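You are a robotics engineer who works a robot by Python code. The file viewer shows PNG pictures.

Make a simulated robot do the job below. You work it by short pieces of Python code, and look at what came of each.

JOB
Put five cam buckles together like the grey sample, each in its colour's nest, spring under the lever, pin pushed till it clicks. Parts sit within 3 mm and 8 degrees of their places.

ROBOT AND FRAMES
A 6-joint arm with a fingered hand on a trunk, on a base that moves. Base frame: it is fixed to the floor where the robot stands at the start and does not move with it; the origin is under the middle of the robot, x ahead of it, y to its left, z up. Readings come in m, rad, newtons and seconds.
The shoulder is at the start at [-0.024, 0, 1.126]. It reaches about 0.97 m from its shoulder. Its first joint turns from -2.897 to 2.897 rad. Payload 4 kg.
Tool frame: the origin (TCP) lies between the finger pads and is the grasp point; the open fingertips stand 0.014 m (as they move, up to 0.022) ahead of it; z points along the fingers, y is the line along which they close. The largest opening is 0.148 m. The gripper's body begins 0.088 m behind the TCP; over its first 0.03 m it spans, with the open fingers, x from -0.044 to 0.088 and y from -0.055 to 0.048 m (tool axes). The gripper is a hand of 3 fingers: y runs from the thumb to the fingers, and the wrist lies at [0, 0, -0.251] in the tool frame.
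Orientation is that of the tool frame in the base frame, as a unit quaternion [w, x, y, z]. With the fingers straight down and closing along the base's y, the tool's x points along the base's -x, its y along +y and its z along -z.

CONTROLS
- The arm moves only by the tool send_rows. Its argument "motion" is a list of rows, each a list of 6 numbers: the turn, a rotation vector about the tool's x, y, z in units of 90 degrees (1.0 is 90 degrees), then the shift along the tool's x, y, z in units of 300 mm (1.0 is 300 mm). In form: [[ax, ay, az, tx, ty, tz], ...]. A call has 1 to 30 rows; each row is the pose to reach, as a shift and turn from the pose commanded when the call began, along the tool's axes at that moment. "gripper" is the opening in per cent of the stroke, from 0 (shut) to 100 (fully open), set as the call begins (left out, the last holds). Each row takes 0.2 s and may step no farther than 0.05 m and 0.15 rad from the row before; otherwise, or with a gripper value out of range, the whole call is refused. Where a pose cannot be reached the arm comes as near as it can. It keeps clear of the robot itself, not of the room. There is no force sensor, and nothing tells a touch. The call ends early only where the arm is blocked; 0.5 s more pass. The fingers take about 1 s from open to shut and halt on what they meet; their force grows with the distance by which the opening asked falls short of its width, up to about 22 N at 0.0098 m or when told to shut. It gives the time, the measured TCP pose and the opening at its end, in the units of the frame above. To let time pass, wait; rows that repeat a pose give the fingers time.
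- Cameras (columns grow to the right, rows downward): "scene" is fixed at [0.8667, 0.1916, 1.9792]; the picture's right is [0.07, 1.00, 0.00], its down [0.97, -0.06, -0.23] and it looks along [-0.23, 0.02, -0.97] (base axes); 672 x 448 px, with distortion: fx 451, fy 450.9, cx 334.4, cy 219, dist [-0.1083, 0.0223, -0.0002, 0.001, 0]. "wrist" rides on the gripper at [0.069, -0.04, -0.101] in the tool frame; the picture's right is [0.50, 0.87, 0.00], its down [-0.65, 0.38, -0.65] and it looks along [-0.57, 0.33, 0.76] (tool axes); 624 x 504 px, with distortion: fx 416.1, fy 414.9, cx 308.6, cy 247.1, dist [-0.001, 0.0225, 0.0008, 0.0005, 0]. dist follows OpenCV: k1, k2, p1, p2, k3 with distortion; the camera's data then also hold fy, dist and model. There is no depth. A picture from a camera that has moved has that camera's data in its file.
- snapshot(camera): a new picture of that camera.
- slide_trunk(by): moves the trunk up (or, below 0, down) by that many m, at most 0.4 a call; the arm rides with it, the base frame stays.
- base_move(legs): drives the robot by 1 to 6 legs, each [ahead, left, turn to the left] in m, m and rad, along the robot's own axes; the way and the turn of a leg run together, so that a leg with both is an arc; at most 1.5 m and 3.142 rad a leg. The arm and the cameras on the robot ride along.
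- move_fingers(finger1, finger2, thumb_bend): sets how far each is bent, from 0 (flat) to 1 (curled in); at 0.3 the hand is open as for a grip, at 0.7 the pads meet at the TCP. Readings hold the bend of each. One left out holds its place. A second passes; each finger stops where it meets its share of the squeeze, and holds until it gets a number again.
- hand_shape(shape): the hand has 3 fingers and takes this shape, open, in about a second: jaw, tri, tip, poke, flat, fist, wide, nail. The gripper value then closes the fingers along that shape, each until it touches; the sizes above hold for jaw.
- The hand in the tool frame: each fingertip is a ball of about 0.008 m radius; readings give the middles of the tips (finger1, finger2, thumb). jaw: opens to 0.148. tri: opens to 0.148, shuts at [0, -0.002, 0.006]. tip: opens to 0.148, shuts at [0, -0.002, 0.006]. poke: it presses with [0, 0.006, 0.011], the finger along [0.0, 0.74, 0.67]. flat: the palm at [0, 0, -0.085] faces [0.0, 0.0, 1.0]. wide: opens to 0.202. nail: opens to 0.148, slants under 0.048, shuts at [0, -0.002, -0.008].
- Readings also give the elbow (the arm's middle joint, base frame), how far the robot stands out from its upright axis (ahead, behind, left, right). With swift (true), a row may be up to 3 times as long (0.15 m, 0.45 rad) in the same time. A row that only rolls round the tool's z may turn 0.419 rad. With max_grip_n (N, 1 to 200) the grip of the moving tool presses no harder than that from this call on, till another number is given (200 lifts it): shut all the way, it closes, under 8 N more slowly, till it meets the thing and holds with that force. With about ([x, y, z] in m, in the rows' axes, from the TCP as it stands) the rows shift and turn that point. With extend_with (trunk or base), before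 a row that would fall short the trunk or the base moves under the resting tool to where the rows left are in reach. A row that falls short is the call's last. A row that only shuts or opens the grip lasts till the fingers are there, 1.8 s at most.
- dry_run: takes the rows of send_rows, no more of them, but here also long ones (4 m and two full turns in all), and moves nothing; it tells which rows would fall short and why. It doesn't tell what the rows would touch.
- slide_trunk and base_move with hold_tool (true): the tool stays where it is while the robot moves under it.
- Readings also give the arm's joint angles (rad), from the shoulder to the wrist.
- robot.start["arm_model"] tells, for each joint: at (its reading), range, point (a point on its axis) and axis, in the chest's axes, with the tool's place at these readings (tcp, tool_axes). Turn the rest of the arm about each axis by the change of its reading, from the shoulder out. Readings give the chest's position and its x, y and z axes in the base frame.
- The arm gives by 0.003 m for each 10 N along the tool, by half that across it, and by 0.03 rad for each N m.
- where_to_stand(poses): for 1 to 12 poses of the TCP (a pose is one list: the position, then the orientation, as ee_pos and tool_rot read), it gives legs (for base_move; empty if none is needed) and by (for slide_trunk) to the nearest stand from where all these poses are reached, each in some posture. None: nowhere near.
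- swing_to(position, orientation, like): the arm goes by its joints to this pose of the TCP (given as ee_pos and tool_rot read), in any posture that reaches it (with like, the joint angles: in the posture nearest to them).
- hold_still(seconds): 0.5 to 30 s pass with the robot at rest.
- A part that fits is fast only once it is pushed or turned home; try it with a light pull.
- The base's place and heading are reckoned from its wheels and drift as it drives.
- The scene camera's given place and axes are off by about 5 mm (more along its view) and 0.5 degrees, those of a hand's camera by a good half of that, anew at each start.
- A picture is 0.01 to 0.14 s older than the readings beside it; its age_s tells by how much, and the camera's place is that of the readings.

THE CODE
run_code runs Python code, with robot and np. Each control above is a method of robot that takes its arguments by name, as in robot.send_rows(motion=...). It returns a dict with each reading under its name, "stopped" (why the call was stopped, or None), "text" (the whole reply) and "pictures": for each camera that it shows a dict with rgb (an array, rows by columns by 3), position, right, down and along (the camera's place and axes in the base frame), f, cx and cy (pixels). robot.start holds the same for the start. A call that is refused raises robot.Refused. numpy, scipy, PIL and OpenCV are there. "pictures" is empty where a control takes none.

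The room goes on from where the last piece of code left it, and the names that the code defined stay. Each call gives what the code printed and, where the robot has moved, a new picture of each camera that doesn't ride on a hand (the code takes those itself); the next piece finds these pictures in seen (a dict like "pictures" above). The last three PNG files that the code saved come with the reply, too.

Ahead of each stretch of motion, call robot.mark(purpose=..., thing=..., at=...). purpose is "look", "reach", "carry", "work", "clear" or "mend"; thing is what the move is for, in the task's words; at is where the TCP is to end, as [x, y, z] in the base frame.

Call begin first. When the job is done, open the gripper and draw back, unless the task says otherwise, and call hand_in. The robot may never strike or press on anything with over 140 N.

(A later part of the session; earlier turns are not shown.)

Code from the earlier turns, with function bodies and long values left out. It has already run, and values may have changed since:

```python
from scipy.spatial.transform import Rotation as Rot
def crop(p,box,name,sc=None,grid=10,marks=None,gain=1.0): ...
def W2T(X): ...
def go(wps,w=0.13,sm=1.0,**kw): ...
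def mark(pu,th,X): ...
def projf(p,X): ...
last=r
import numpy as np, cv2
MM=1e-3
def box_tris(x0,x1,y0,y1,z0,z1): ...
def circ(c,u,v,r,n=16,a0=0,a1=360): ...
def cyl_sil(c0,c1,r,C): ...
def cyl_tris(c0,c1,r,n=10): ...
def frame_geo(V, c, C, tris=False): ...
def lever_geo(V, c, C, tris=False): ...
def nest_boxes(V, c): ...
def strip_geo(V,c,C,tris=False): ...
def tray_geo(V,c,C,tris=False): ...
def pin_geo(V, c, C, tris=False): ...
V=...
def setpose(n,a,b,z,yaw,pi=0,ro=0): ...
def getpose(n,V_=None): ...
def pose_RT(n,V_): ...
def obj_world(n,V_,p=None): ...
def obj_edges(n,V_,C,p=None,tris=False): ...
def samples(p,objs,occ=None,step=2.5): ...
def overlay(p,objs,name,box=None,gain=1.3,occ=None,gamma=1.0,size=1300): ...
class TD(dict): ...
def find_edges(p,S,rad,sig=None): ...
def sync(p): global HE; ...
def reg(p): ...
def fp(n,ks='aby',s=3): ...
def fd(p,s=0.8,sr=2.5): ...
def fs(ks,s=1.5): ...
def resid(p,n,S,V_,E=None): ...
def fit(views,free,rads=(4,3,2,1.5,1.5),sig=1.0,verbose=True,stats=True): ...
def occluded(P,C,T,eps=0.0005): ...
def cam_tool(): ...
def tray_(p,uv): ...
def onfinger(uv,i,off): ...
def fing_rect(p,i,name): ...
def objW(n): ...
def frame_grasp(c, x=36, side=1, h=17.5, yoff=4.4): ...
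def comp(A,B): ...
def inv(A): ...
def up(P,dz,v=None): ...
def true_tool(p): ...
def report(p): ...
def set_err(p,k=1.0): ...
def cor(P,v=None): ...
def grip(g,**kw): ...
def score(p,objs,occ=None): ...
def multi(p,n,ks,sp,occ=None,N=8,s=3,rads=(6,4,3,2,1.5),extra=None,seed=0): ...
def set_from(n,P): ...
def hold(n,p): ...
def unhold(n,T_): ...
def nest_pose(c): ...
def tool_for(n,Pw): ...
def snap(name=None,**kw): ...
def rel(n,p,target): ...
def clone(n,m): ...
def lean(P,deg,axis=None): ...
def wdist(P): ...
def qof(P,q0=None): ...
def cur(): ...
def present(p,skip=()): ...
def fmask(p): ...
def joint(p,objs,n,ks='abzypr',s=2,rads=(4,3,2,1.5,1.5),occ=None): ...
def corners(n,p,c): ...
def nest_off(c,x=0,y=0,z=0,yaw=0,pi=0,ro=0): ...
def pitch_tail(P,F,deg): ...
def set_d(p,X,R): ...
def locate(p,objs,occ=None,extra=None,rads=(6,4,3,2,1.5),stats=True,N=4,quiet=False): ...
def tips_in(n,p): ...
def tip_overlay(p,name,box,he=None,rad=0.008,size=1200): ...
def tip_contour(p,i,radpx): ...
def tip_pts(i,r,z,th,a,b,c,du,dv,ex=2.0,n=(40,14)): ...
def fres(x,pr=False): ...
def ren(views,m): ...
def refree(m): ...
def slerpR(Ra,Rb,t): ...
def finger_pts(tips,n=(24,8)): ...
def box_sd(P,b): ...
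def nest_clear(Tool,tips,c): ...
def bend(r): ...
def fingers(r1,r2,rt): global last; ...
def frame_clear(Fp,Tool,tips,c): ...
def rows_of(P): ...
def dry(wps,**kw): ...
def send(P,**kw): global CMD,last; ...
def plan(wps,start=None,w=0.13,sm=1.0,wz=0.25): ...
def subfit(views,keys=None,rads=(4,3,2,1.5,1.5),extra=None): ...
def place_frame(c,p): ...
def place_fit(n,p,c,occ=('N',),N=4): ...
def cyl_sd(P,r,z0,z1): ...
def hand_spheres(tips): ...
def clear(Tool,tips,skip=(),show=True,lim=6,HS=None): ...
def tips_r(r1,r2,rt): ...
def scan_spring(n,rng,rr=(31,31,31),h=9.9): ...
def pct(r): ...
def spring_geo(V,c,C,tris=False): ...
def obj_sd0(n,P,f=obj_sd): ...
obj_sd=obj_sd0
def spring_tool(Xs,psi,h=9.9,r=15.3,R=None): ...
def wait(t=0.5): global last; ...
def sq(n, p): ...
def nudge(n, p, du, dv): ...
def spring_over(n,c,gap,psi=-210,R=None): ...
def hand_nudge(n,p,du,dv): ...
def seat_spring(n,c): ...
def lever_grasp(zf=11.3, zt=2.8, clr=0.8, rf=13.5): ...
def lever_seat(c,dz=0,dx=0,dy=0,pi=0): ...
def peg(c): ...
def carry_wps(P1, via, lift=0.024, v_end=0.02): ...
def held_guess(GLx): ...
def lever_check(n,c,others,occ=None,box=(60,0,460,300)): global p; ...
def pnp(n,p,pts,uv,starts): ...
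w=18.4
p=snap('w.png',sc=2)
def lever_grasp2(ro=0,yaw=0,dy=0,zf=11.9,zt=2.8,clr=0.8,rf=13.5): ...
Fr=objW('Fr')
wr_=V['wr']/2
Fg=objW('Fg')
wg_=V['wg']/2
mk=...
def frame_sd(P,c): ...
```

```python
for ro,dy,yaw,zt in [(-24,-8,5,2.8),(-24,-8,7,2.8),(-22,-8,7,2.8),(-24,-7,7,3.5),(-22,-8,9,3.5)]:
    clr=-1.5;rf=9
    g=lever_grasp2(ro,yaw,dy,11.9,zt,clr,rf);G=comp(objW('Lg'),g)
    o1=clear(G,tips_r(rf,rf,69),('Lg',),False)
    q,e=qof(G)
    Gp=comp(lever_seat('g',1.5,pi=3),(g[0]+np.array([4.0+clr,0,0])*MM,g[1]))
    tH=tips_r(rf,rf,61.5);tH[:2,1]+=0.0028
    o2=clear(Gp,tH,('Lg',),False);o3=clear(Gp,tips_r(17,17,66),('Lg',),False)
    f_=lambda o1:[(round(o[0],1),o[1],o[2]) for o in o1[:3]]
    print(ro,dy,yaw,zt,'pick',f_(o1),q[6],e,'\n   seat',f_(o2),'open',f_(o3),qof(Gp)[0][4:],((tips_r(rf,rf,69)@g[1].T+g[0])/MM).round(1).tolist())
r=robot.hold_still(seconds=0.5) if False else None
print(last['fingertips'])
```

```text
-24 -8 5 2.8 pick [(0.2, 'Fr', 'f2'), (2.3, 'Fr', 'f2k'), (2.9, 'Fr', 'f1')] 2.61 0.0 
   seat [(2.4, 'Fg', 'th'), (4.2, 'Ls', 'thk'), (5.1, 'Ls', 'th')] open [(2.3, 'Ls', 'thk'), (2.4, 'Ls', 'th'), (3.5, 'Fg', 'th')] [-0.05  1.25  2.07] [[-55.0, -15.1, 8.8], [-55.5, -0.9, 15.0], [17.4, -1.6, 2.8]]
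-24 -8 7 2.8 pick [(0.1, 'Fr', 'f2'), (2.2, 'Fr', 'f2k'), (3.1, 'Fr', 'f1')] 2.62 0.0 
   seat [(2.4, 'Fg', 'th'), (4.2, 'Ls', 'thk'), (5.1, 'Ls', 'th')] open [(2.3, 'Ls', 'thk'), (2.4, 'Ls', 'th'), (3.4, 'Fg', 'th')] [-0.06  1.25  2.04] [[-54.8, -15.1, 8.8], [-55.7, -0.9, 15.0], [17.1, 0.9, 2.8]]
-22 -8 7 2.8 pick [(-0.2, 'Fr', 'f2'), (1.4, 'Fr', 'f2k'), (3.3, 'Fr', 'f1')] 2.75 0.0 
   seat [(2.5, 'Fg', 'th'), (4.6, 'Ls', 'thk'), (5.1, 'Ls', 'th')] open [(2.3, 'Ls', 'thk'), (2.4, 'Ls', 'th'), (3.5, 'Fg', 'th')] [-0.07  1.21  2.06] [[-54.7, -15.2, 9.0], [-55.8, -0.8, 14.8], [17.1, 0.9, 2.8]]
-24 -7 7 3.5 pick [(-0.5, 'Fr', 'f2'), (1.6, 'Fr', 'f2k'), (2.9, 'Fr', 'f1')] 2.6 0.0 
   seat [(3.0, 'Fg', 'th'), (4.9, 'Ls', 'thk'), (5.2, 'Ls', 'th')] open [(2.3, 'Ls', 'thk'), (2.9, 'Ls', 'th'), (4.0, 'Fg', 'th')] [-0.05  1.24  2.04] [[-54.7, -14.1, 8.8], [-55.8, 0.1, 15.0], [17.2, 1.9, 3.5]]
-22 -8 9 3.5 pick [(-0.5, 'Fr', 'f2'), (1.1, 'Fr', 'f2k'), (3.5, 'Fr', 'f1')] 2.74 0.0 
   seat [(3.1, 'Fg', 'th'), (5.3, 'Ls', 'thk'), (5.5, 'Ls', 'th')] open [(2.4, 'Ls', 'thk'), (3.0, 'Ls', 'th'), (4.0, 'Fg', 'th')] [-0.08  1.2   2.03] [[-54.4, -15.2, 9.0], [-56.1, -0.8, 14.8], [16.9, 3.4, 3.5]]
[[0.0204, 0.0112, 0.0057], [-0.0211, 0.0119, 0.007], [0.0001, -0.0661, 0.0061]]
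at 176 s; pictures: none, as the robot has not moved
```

```python
gG=lever_grasp2(-26,4,-8,11.9,2.8,-1.0,9)
gP=lever_grasp2(-26,4,-8,11.9,2.8,1.2,9)
G=comp(objW('Lg'),gG);P0=comp(objW('Lg'),gP);P1=up(P0,0.010)
Tt=true_tool(p);tips=np.array(last['fingertips'])
for k in (0,.33,.66,1):
    T_=(Tt[0]+(P1[0]-Tt[0])*k,slerpR(Tt[1],P1[1],k));print(k,end=' ');clear(T_,tips,lim=4)
for T_ in (P1,up(P0,0.005),up(P0,0.002),G): clear(T_,tips_r(9,9,70),lim=4)
print(qof(G),W2T(P1[0]-Tt[0]))
```

```text
0 [(2.4, 'Ls', 'th')]
0.33 (4.6, 'Lg', 'th')
0.66 [(2.7, 'Lg', 'th'), (3.0, 'Fr', 'f2')]
1 [(-0.7, 'Fr', 'f2'), (1.7, 'Lg', 'th')]
[(1.6, 'Lg', 'f1'), (3.5, 'Lg', 'f2')]
[(0.9, 'Lg', 'f1'), (1.8, 'Lg', 'th'), (1.9, 'Lg', 'f2'), (3.5, 'Fr', 'f2'), (4.0, 'Fr', 'f1')]
[(0.4, 'Lg', 'th'), (0.9, 'Lg', 'f1'), (1.1, 'Fr', 'f2'), (1.6, 'Lg', 'f2'), (2.1, 'Fr', 'f1'), (4.0, 'Fr', 'f2k')]
[(-0.6, 'Lg', 'f1'), (-0.3, 'Lg', 'f2'), (0.7, 'Fr', 'f2'), (1.6, 'Lg', 'th'), (2.2, 'Fr', 'f1'), (3.0, 'Fr', 'f2k')]
(array([-0.61,  0.32,  0.  ,  2.19, -0.38,  0.37,  2.48]), np.float64(0.0)) [ 0.001  -0.013  -0.0015]
at 176 s; pictures: none, as the robot has not moved
```

```python
set_err(p)
P1=up(P0,0.014);clear(P1,tips,lim=4)
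mark('mend','green lever',G[0])
go([cor(P1,0.005)],sm=0,w=0.06)
fingers(9,9,67)
p=snap('w.png',sc=2)
locate(p,['Fg','N','Fr'],['Lg'],stats=False)
multi(p,'Lg','abzypr',[.3,.3,.3,.5,.5,.5],occ=['Fg'],N=4,s=1,rads=(3,2,1.5))
D=rel('Lg',p,lever_seat('g',0));print(tips_in('Lg',p))
overlay(p,['Fg','Lg','N','Fr'],'o1.png',box=(100,0,400,280),gamma=0.7,gain=1.1)
```

```text
[(2.9, 'Fr', 'f2')]
t 177.2 T [0.601  0.1928 0.9365] err mm [-1.  -0.6 -1.9] rot err 0.0069 gap 0.0749 bend [0.54, 0.6, 0.41] q [-0.604, 0.291, 0.0, 2.183, -0.358, 0.405, 2.452] stop None
t 178.5 T [0.6012 0.1931 0.9363] err mm [-0.9 -0.3 -2.1] rot err 0.0041 gap 0.074 bend [0.57, 0.64, 0.39] q [-0.604, 0.293, 0.0, 2.183, -0.358, 0.408, 2.452] stop None
[[25.6, 14.3, 9.0], [-14.6, 7.7, 8.2], [0.0, -71.7, 5.4]]
pic 66 6 tool [0.6002 0.192  0.9366]
loc scores [0.7, 0.7, 0.7, 0.7]
true-cmd mm [-1.6  -0.43 -0.54] rot(table axes) mrad [ 2.  -4.2  1.6] | true-cam [0.25 0.93 1.21] | true-read [-0.73 -0.12  1.52]
Lg scores [np.float64(0.64), np.float64(0.64), np.float64(0.63), np.float64(0.59)] -> [601.58 247.58 913.69  90.19  -9.91 -36.09]
Lg vs place: xyz mm [-1.88 -3.31  9.17] yaw,pitch,roll [ -0.34  -9.91 -36.09]
[[-64.7 -38.7  10.1]
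 [-58.6  -2.3  27.5]
 [ 20.7 -11.2  14.4]]
at 178 s; pictures: scene, w.png, o1.png
```

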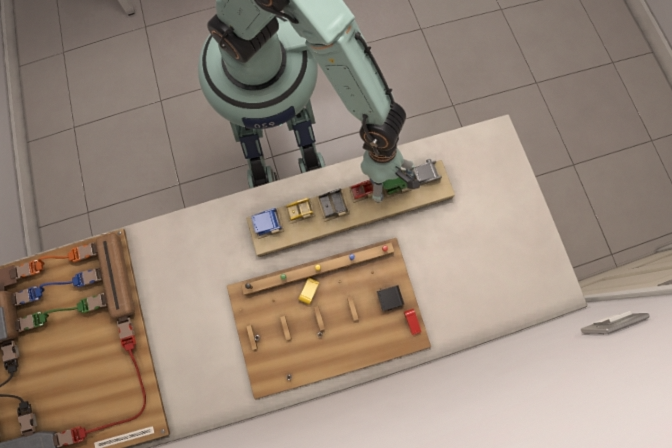

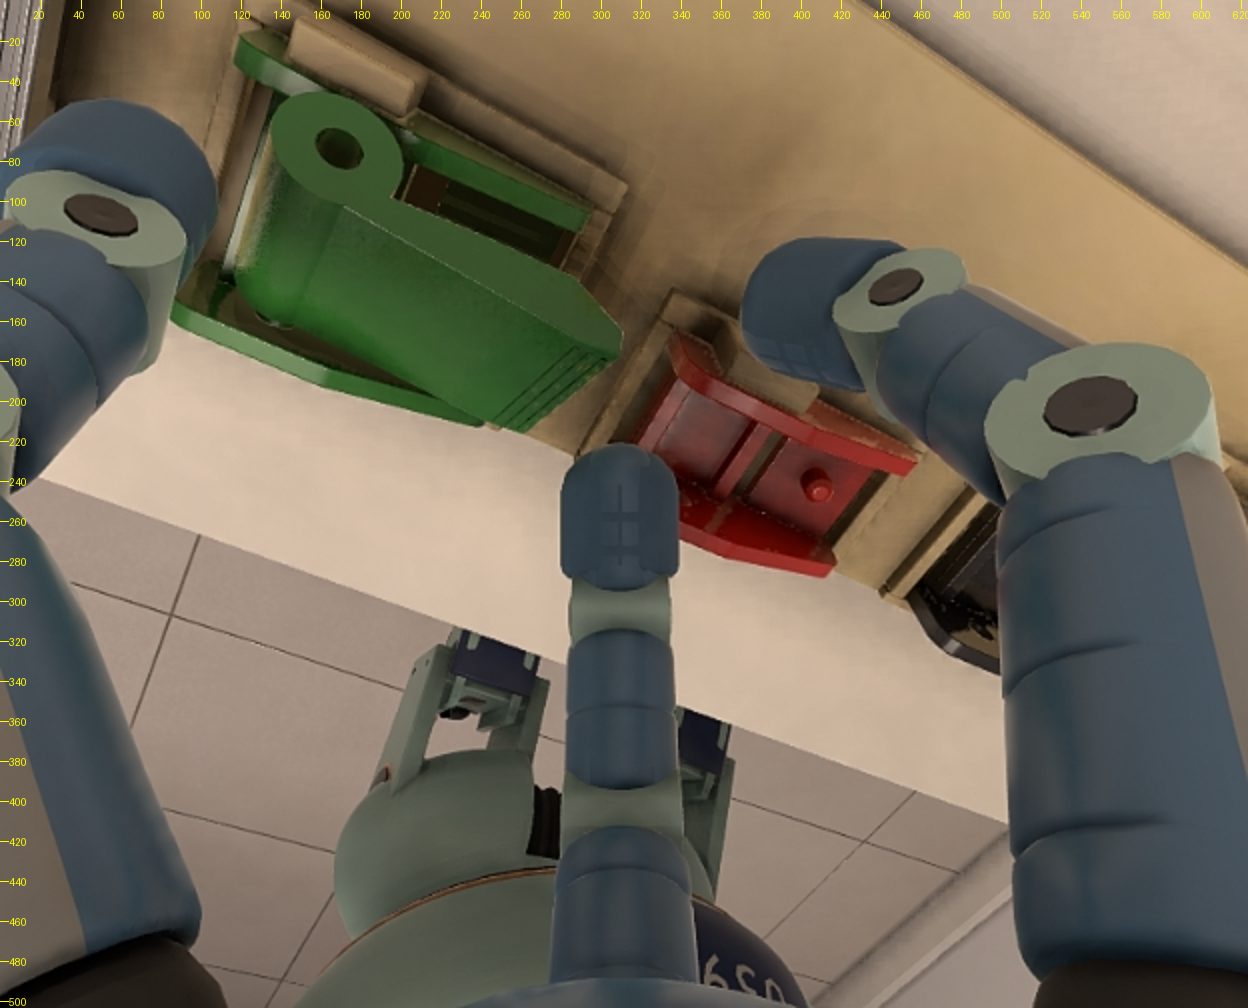

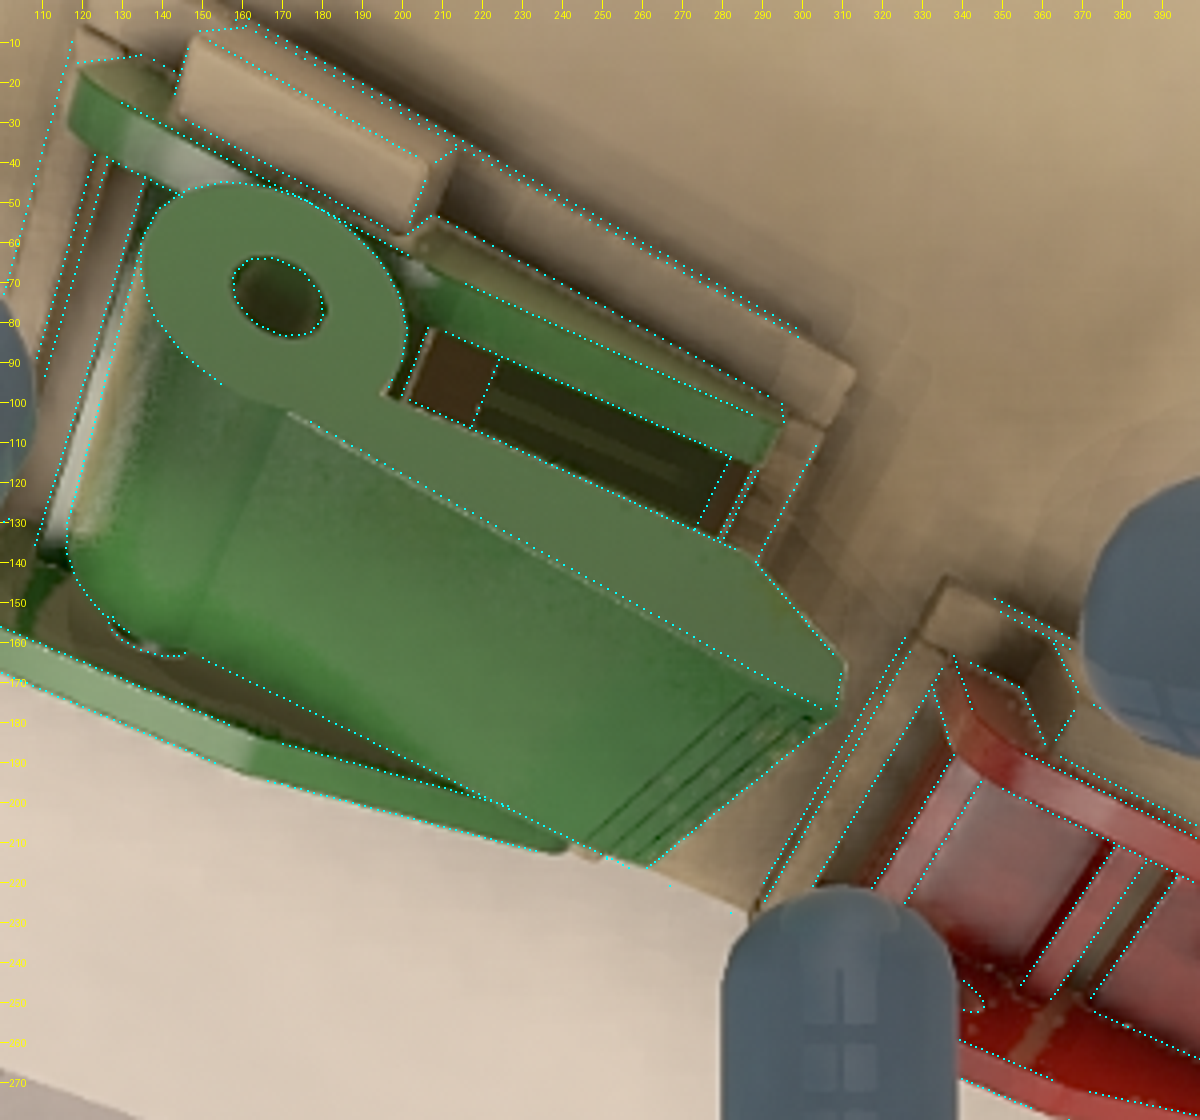

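```python
set_err(p)
G=comp(objW('Lg'),gG);P0=comp(objW('Lg'),gP)
clear(up(P0,0.007),np.array(last['fingertips']),lim=4)
go([cor(up(P0,0.007),0.0012)],sm=0,max_grip_n=30)
print((np.array(last['fingertips'])/MM).round(1).tolist())
p=snap('w.png',sc=2)
locate(p,['Fg','N','Fr','Lg'],stats=False);print(tips_in('Lg',p))
```

```text
[(0.1, 'Fr', 'f2')]
t 180.0 T [0.6018 0.1919 0.9294] err mm [ 0.  -0.9 -2. ] rot err 0.0059 gap 0.0589 bend [0.69, 0.69, 0.41] q [-0.606, 0.311, 0.0, 2.182, -0.384, 0.401, 2.487] stop None
[[8.2, 5.2, 6.0], [-9.3, 4.3, 5.4], [0.3, -69.1, 5.7]]
pic 67 6 tool [0.5996 0.1901 0.9313]
loc scores [0.68, 0.67, 0.67, 0.47]
true-cmd mm [-1.7  -0.98 -0.51] rot(table axes) mrad [ 0.2 -4.5 -3.1] | true-cam [ 0.54  1.72 -0.36] | true-read [-1.7  -0.08  1.51]
[[-58.  -19.5  14.2]
 [-57.1  -3.9  22.2]
 [ 15.6  -7.6   8.4]]
at 180 s; pictures: scene, w.png
```

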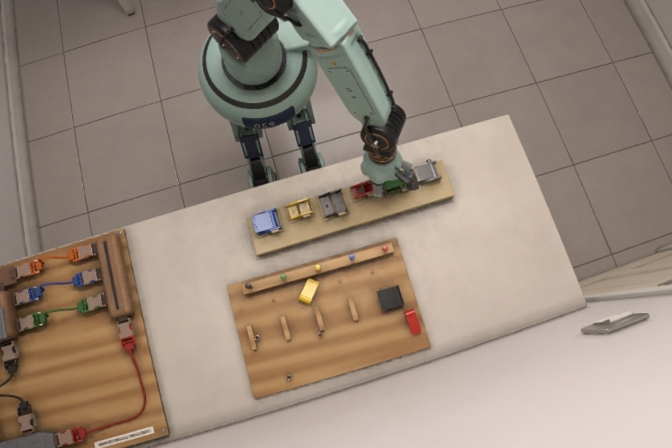

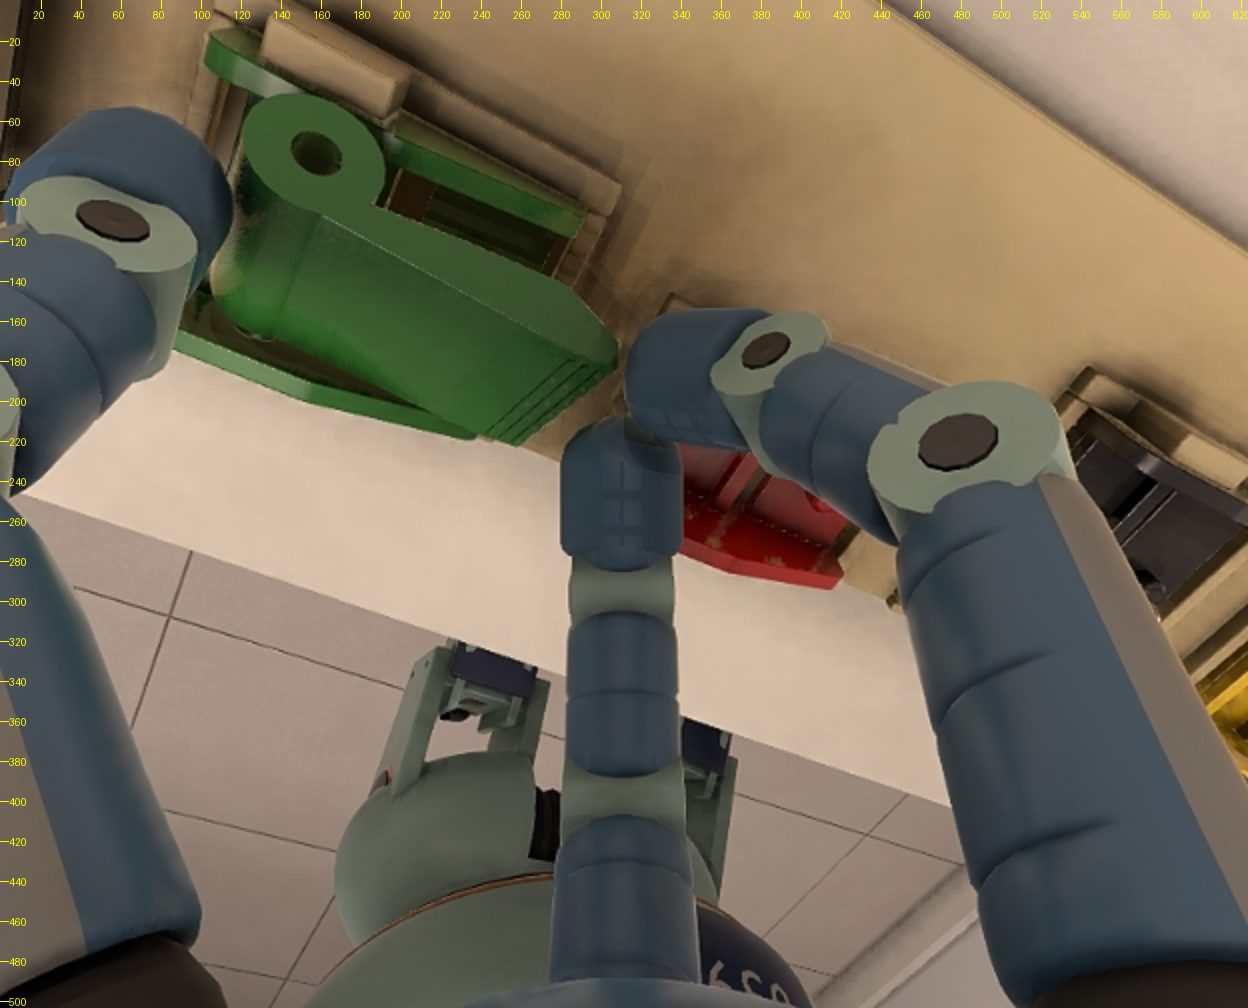

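```python
set_err(p)
go([cor(up(G,0.003),0.003),cor(G,0.002)],sm=0,max_grip_n=8)
fingers(None,None,55)
p=snap('w.png',sc=2)
locate(p,['Fg','N','Fr'],['Lg'],stats=False)
multi(p,'Lg','abzypr',[.5,1,.5,1,1,1],occ=['Fg'],N=8,s=3,rads=(6,4,3,2,1.5))
D=rel('Lg',p,lever_seat('g',0));print(tips_in('Lg',p))
overlay(p,['Fg','Lg','N','Fr'],'o1.png',box=(80,0,440,320),gamma=0.7,gain=1.1)
```

```text
t 180.9 T [0.6008 0.1943 0.9224] err mm [-1.2 -1.2 -2.4] rot err 0.0057 gap 0.0605 bend [0.69, 0.69, 0.39] q [-0.609, 0.33, 0.0, 2.18, -0.4, 0.386, 2.498] stop None
t 182.0 T [0.6011 0.1958 0.9224] err mm [-0.8  0.4 -2.4] rot err 0.0047 gap 0.0551 bend [0.68, 0.69, 0.42] q [-0.609, 0.328, 0.0, 2.182, -0.394, 0.384, 2.496] stop None
[[8.4, 7.1, 5.7], [-7.6, 5.6, 6.1], [-0.8, -63.5, 6.3]]
pic 68 6 tool [0.5993 0.1955 0.9237]
loc scores [0.66, 0.66, 0.66, 0.63]
true-cmd mm [-1.85 -0.1  -0.75] rot(table axes) mrad [ 1.1 -4.  -0.6] | true-cam [ 0.77 -0.07  0.28] | true-read [-1.07 -0.45  1.63]
Lg scores [np.float64(0.48), np.float64(0.48), np.float64(0.47), np.float64(0.43), np.float64(0.43), np.float64(0.43), np.float64(0.43), np.float64(0.16)] -> [601.63 247.7  916.11  90.98 -11.24 -32.95]
Lg vs place: xyz mm [-1.75 -3.37 11.59] yaw,pitch,roll [  0.45 -11.24 -32.95]
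[[-57.7 -13.8   9.1]
 [-56.3   1.3  14.6]
 [ 11.9  -0.5   1.3]]
at 182 s; pictures: scene, w.png, o1.png
```

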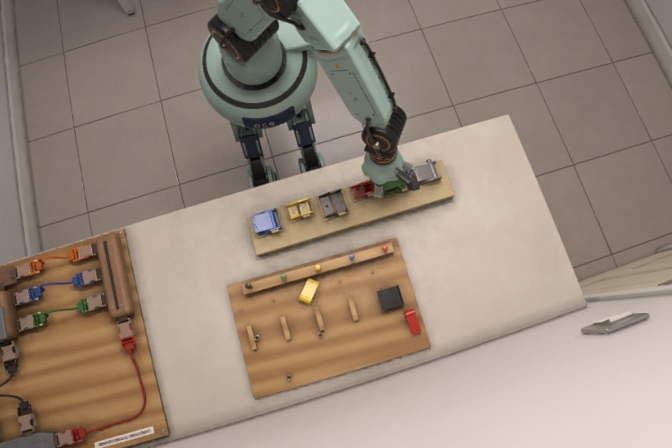

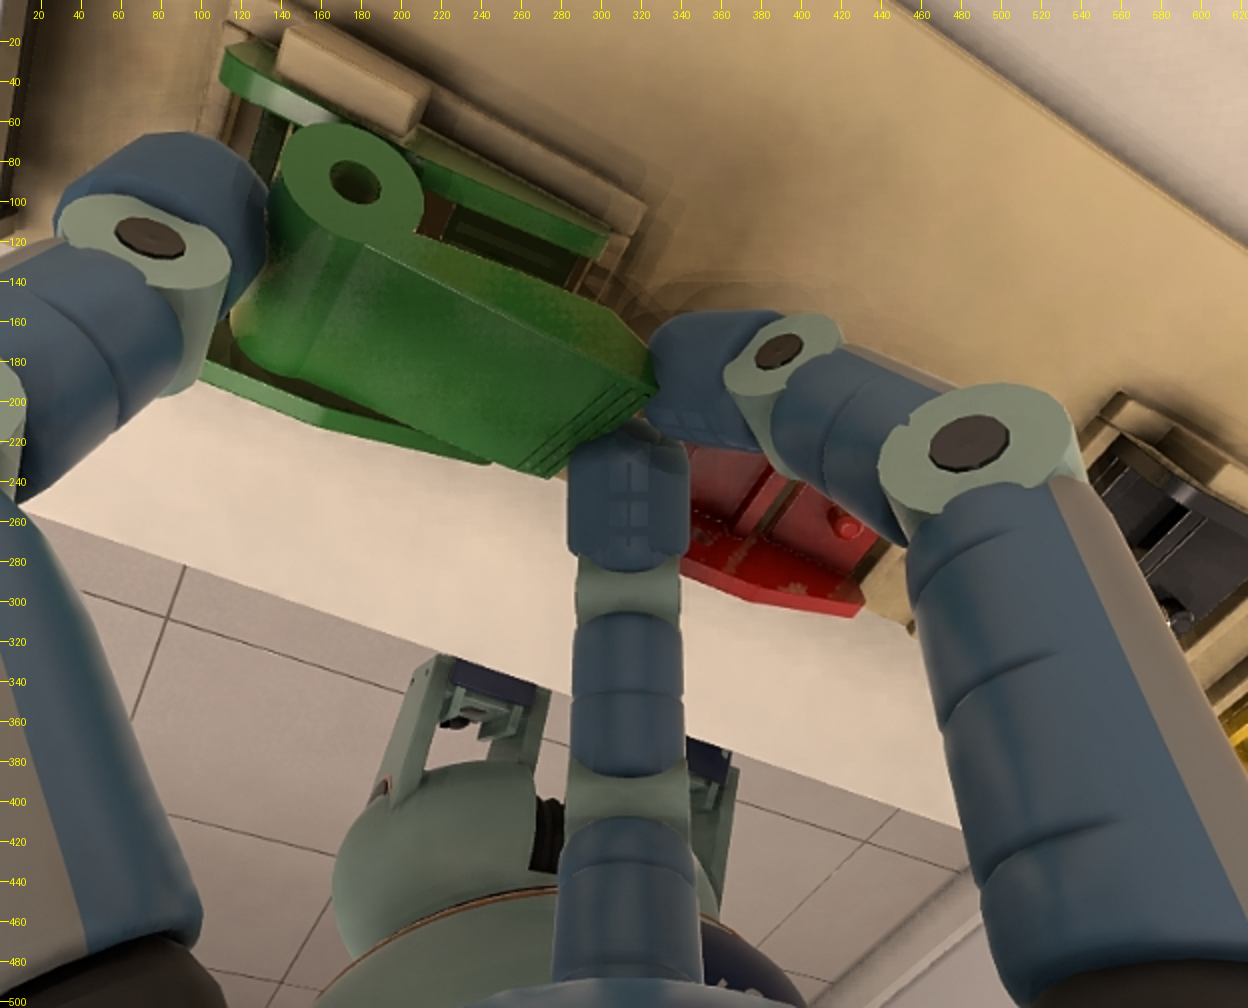

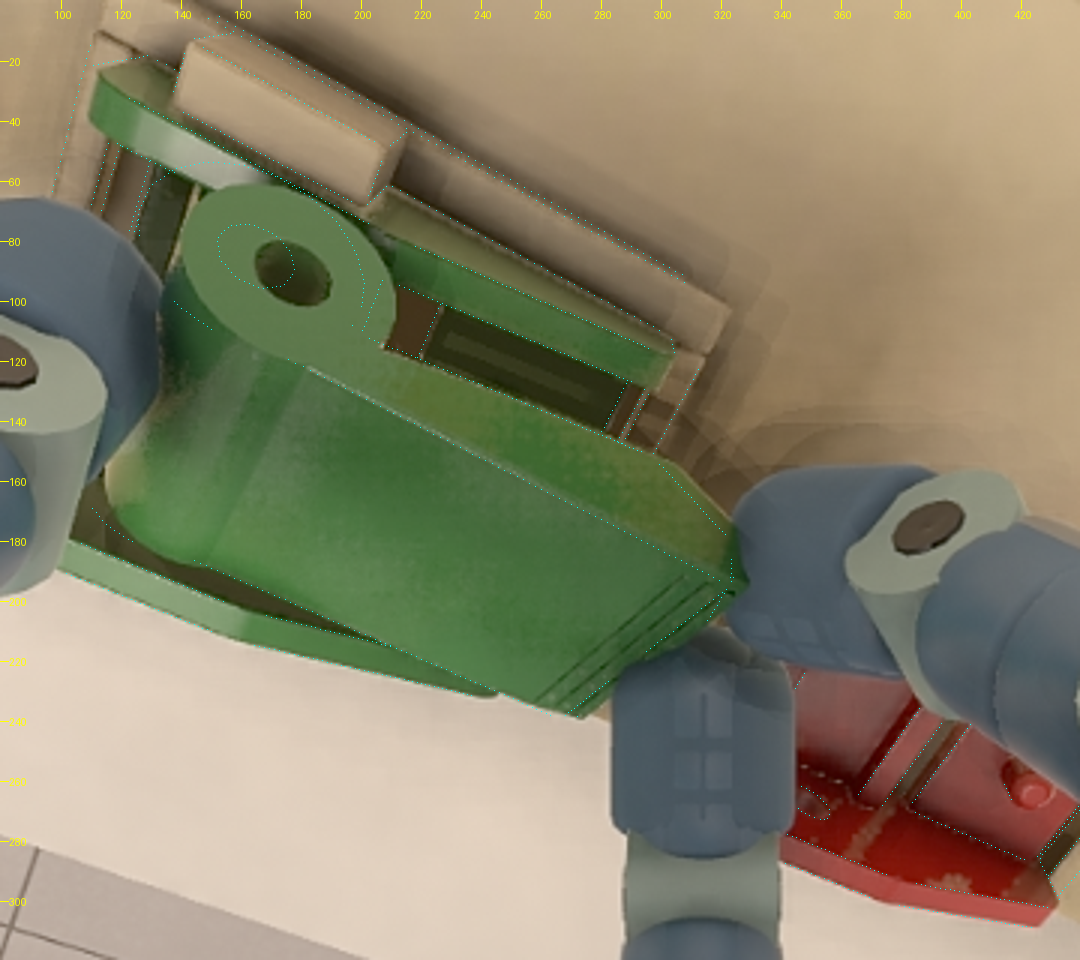

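```python
pnp('Lg',p,[(0,-w,0),(-47.5,-w,14.4),(-47.5,w,14.4),(-38,-w,3.4),(-8.3,-w,3.4)],[(177,91),(328.5,195),(274,239),(305,154),(207,115)],[objW('Lg')])
multi(p,'Lg','abzypr',[.3,.3,.3,.5,.5,.5],occ=['Fg'],N=4,s=2,rads=(3,2,1.5))
locate(p,['Fg','N','Fr'],['Lg'],stats=False,extra={**fp('Fg','aby',0.7),**fp('Fr','aby',0.7)})
D=rel('Lg',p,lever_seat('g',0));print(tips_in('Lg',p),getpose('Fg'),getpose('Fr'))
overlay(p,['Fg','Lg','N','Fr'],'o1.png',box=(80,0,440,320),gamma=0.7,gain=1.1)
def lever_pts(c,n=16):
    w=(V['w'+c]-9.2)/2;an=np.linspace(0,2*np.pi,n*2,endpoint=False)
    prof=np.r_[np.c_[9*np.cos(an),9*np.sin(an)],np.linspace([-8.3,3.4],[-38,3.4],n),np.linspace([-38,3.4],[-47.5,9.4],5),[[-47.5,14.4]]]
    return np.concatenate([np.c_[prof[:,0],np.full(len(prof),y),prof[:,1]] for y in np.linspace(-w,w,15)])
def lever_gap(c,P,sp=None):
    Q=lever_pts(c)*MM@P[1].T+P[0];F=objW('F'+c);o=frame_sd((Q-F[0])@F[1]/MM,c)
    r={k:round(float(v.min()),1) for k,v in o.items() if k!='peg'}
    if sp: S_=objW(sp);r['spring']=round(float(obj_sd(sp,(Q-S_[0])@S_[1]/MM).min()),1)
    return r
print(lever_gap('g',objW('Lg'),'S2'))
```

```text
pnp res [ 0.5  0.4  1.   0.5  0.  -0.2 -1.2 -0.1 -0.4 -0.7]
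Lg scores [np.float64(0.67), np.float64(0.63), np.float64(0.52), np.float64(0.5)] -> [601.18 244.77 915.3   91.24 -12.6  -31.99]
loc scores [0.71, 0.71, 0.71, 0.67]
true-cmd mm [-1.86 -0.09 -0.74] rot(table axes) mrad [ 1.1 -3.7 -0.7] | true-cam [ 0.77 -0.05  0.28] | true-read [-1.07 -0.44  1.63]
Lg vs place: xyz mm [-4.21 -2.89 10.77] yaw,pitch,roll [  0.56 -12.6  -31.99]
[[-54.3 -14.6  10.5]
 [-52.9   0.5  15.7]
 [ 14.9  -0.9   0.9]] [598.3996 235.9475 891.5219  90.6773   0.       0.    ] [592.3962 152.5787 891.5219  90.6757   0.       0.    ]
{'wall+': 1.5, 'wall-': 0.2, 'floor': 5.6, 'rib': 0.5, 'spring': 0.9}
at 182 s; pictures: o1.png
```

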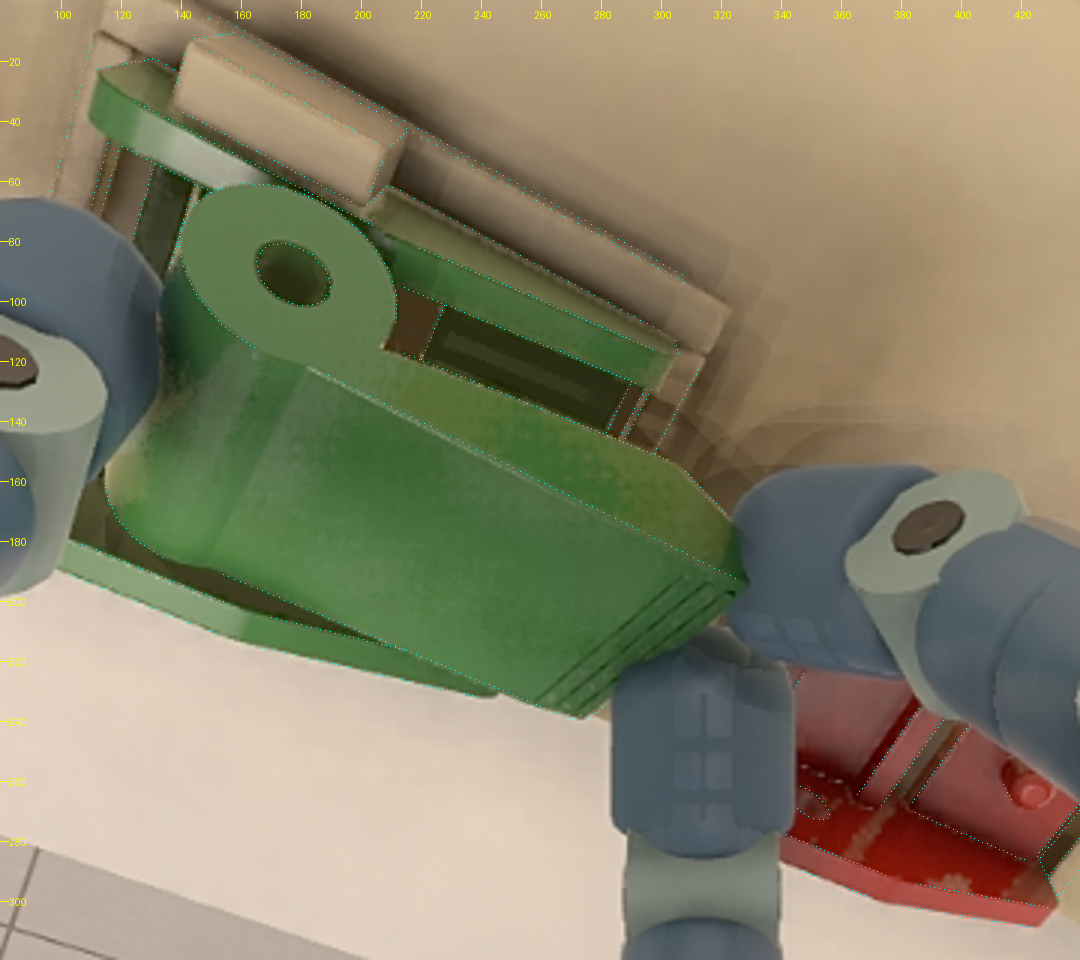

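```python
def lever_at(c,dz=0,dx=0,dy=0,pi=0,ro=0,yaw=0):
    return comp(objW('F'+c),(np.array([13+dx,dy,13+dz])*MM,Rot.from_euler('ZYX',[yaw,pi,ro],degrees=True).as_matrix()))
hold('Lg',p);set_err(p)
L1=lever_at('g',15,-3,-2.6,-7,-27);L2=lever_at('g',18.5,-1,-1.5,-1,-16);L3=lever_at('g',20,0,0,2,-6)
for L in (L1,L2,L3):
    print(lever_gap('g',L,'S2'),qof(tool_for('Lg',L)));clear(tool_for('Lg',L),np.array(last['fingertips']),lim=4)
go([cor(tool_for('Lg',L),0.004) for L in (L1,L2,L3)],sm=0.5,w=0.07)
lever_check('Lg','g',['Fr'],box=(80,0,440,320));print(lever_gap('g',obj_world('Lg',V,p),'S2'),tips_in('Lg',p))
```

```text
{'wall+': 2.8, 'wall-': 3.0, 'floor': 14.4, 'rib': 4.9, 'spring': 7.6} (array([-0.64,  0.36,  0.  ,  2.07, -0.34,  0.59,  2.44]), np.float64(0.0))
(9.1, 'Fg', 'th')
{'wall+': 3.7, 'wall-': 4.2, 'floor': 20.1, 'rib': 11.0, 'spring': 15.8} (array([-0.63,  0.46,  0.  ,  1.86, -0.22,  0.91,  2.29]), np.float64(0.0))
(9.0, 'Ls', 'th')
{'wall+': 1.6, 'wall-': 3.0, 'floor': 24.2, 'rib': 15.5, 'spring': 18.2} (array([-0.61,  0.56,  0.  ,  1.69, -0.13,  1.14,  2.19]), np.float64(0.0))
(8.0, 'Ls', 'th')
t 184.4 T [0.6064 0.2034 0.943 ] err mm [-0.8 -0.1 -2.2] rot err 0.0043 gap 0.0548 bend [0.68, 0.68, 0.42] q [-0.609, 0.565, 0.0, 1.682, -0.138, 1.143, 2.189] stop None
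pic 69 6 tool [0.6046 0.2013 0.944 ]
loc scores [0.67, 0.66, 0.64, 0.64]
true-cmd mm [-2.03 -0.92 -1.14] rot(table axes) mrad [-0.6 -4.2  0.9] | true-cam [ 0.47  1.35 -0.01] | true-read [-1.25 -0.82  1.02]
Lg scores [np.float64(0.73), np.float64(0.71), np.float64(0.69), np.float64(0.59)] -> [ -1.19 -49.06  10.51 -90.2    9.92 155.3 ]
Lg vs place: xyz mm [-0.94  0.22 19.27] yaw,pitch,roll [ 0.62  2.97 -9.11]
{'wall+': 1.6, 'wall-': 3.3, 'floor': 22.2, 'rib': 13.5, 'spring': 16.9} [[-54.5 -14.6   9.2]
 [-53.3   1.1  16.7]
 [ 15.   -1.1   1.3]]
at 184 s; pictures: scene, w.png, o1.png
```

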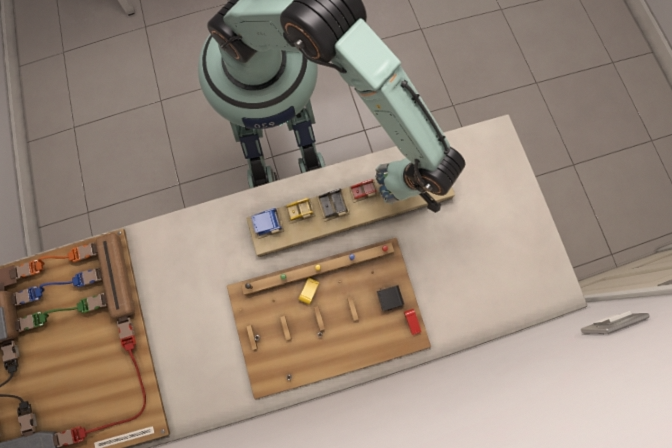

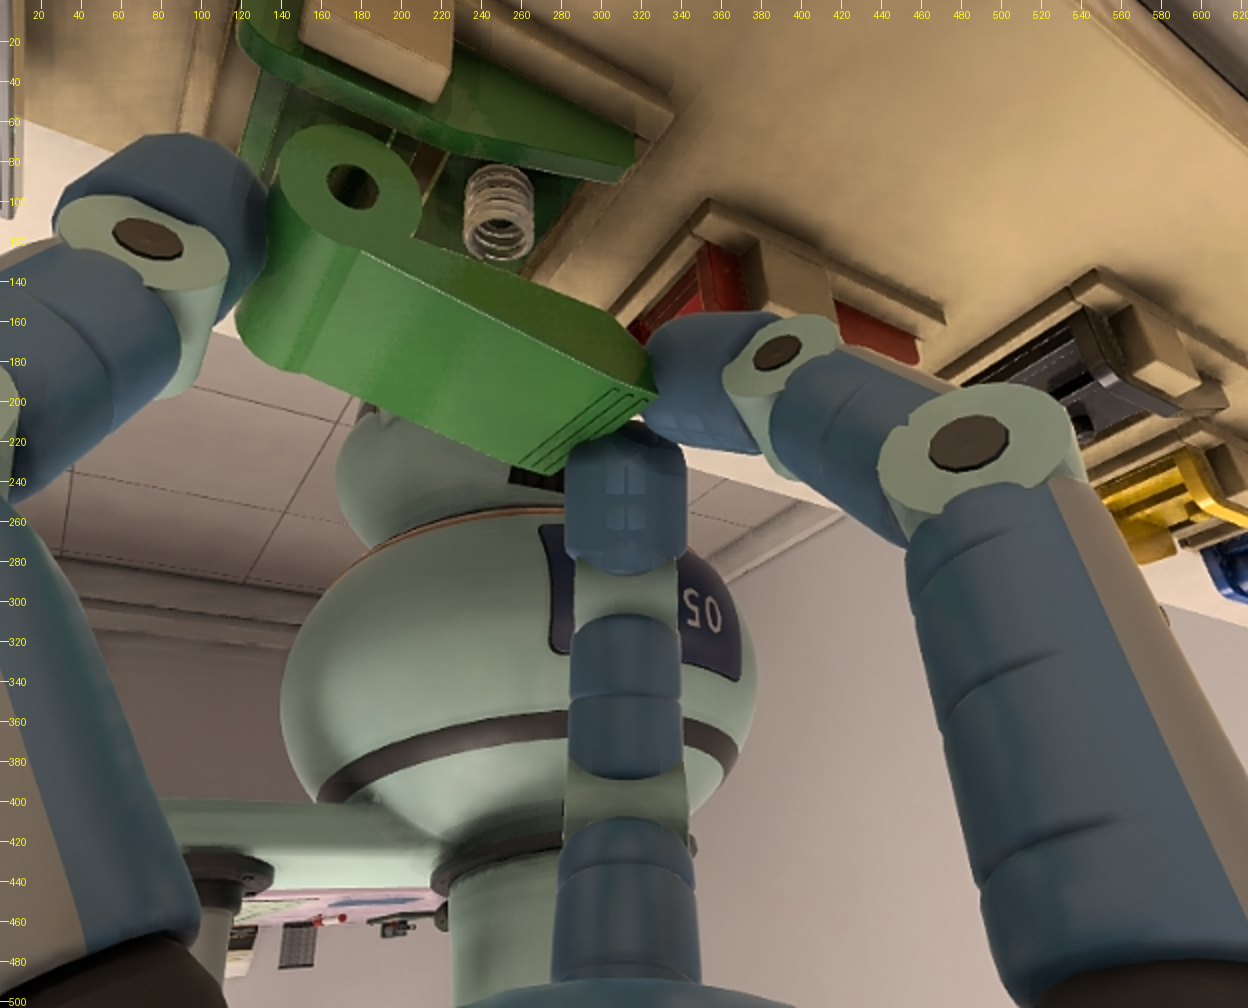

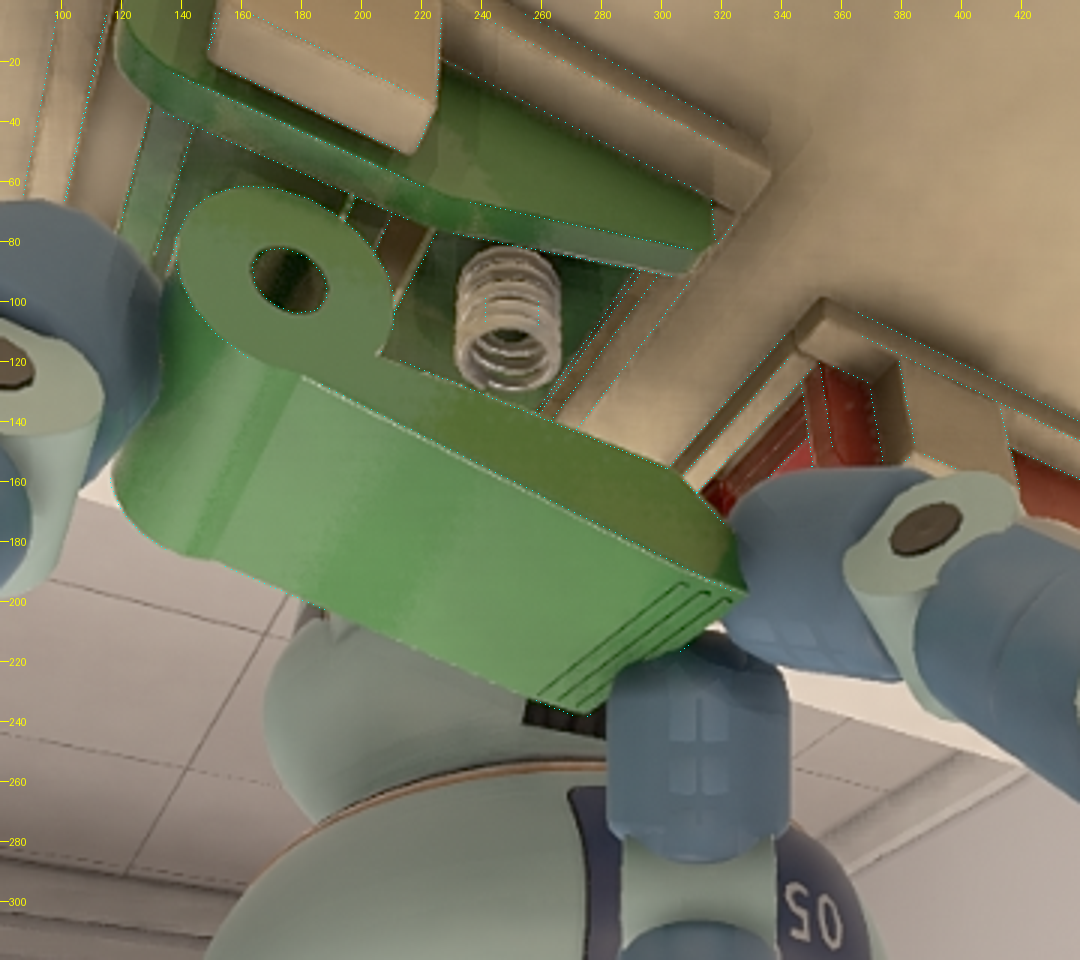

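```python
def enter_path(c,ro=-6,over=0.0,pi=2,dx=0):
    w=(V['w'+c]-9.2)/2;wi=V['w'+c]/2-3.92;out=[];sg=-np.sign(ro)
    def pose(r_,zc,ov):
        # the low corner at height zc, the side face touching the wall's top edge (plus ov)
        t=np.radians(abs(r_));dz=zc-13+9*np.cos(t)+w*np.sin(t)
        dy=wi-(w*np.cos(t)-9*np.sin(t)+(23-zc)*np.tan(t))+ov
        return lever_at(c,dz,dx,sg*dy,pi,r_)
    hz=2*w*np.sin(np.radians(abs(ro)))
    return [pose(ro,24,-1.7),pose(ro,22-0.1*hz,-1.5),pose(ro,22-0.35*hz,over),pose(ro*0.75,21.5-0.75*hz,over),pose(ro*0.35,16.5,-0.2),lever_at(c,9.5,dx,0,pi,0)]
set_err(p)
Ls_=enter_path('g')
for L in Ls_:
    D=comp(inv(lever_seat('g',0)),L);print((D[0]/MM).round(2),lever_gap('g',L,'S2'))
```

```text
[ 0.    0.13 21.87] {'wall+': 1.8, 'wall-': 4.8, 'floor': 25.8, 'rib': 17.3, 'spring': 19.3}
[ 0.    0.08 19.49] {'wall+': 1.4, 'wall-': 2.5, 'floor': 23.8, 'rib': 15.0, 'spring': 17.9}
[ 0.    1.47 18.53] {'wall+': 0.0, 'wall-': 1.9, 'floor': 23.0, 'rib': 14.1, 'spring': 17.4}
[ 0.    1.1  16.03] {'wall+': -0.0, 'wall-': 1.0, 'floor': 21.3, 'rib': 12.2, 'spring': 15.9}
[ 0.    0.58 13.17] {'wall+': 0.2, 'wall-': 0.9, 'floor': 19.7, 'rib': 10.2, 'spring': 14.5}
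[0.  0.  9.5] {'wall+': 0.6, 'wall-': 0.6, 'floor': 17.4, 'rib': 7.6, 'spring': 10.9}
at 184 s; pictures: none, as the robot has not moved
```

```python
mark('carry','green lever',tool_for('Lg',lever_seat('g',0.5,pi=2))[0])
go([cor(tool_for('Lg',L),0.002) for L in Ls_[2:]],sm=0,w=0.04)
lever_check('Lg','g',['Fr'],box=(80,0,440,320));print(lever_gap('g',obj_world('Lg',V,p),'S2'),tips_in('Lg',p))
```

```text
t 186.0 T [0.6088 0.2036 0.9311] err mm [-0.9 -0.5 -2.3] rot err 0.0061 gap 0.0548 bend [0.68, 0.68, 0.42] q [-0.562, 0.674, 0.0, 1.546, -0.045, 1.293, 2.084] stop None
pic 70 6 tool [0.6085 0.2023 0.9323]
loc scores [0.63, 0.63, 0.63, 0.62]
true-cmd mm [-0.7  -0.87 -0.48] rot(table axes) mrad [-1.2 -2.9  0.8] | true-cam [0.4  0.88 0.67] | true-read [ 0.15 -0.39  1.86]
Lg scores [np.float64(0.66), np.float64(0.66), np.float64(0.66), np.float64(0.66)] -> [ -1.11 -48.95  10.24 -90.65   9.23 155.09]
Lg vs place: xyz mm [-0.02 -1.5  10.37] yaw,pitch,roll [ 0.69  2.47 -0.03]
{'wall+': 2.0, 'wall-': -1.0, 'floor': 17.9, 'rib': 8.2, 'spring': 12.0} [[-54.7 -13.7   8.5]
 [-53.3   1.9  16.1]
 [ 15.   -1.1   1.2]]
at 186 s; pictures: scene, w.png, o1.png
```

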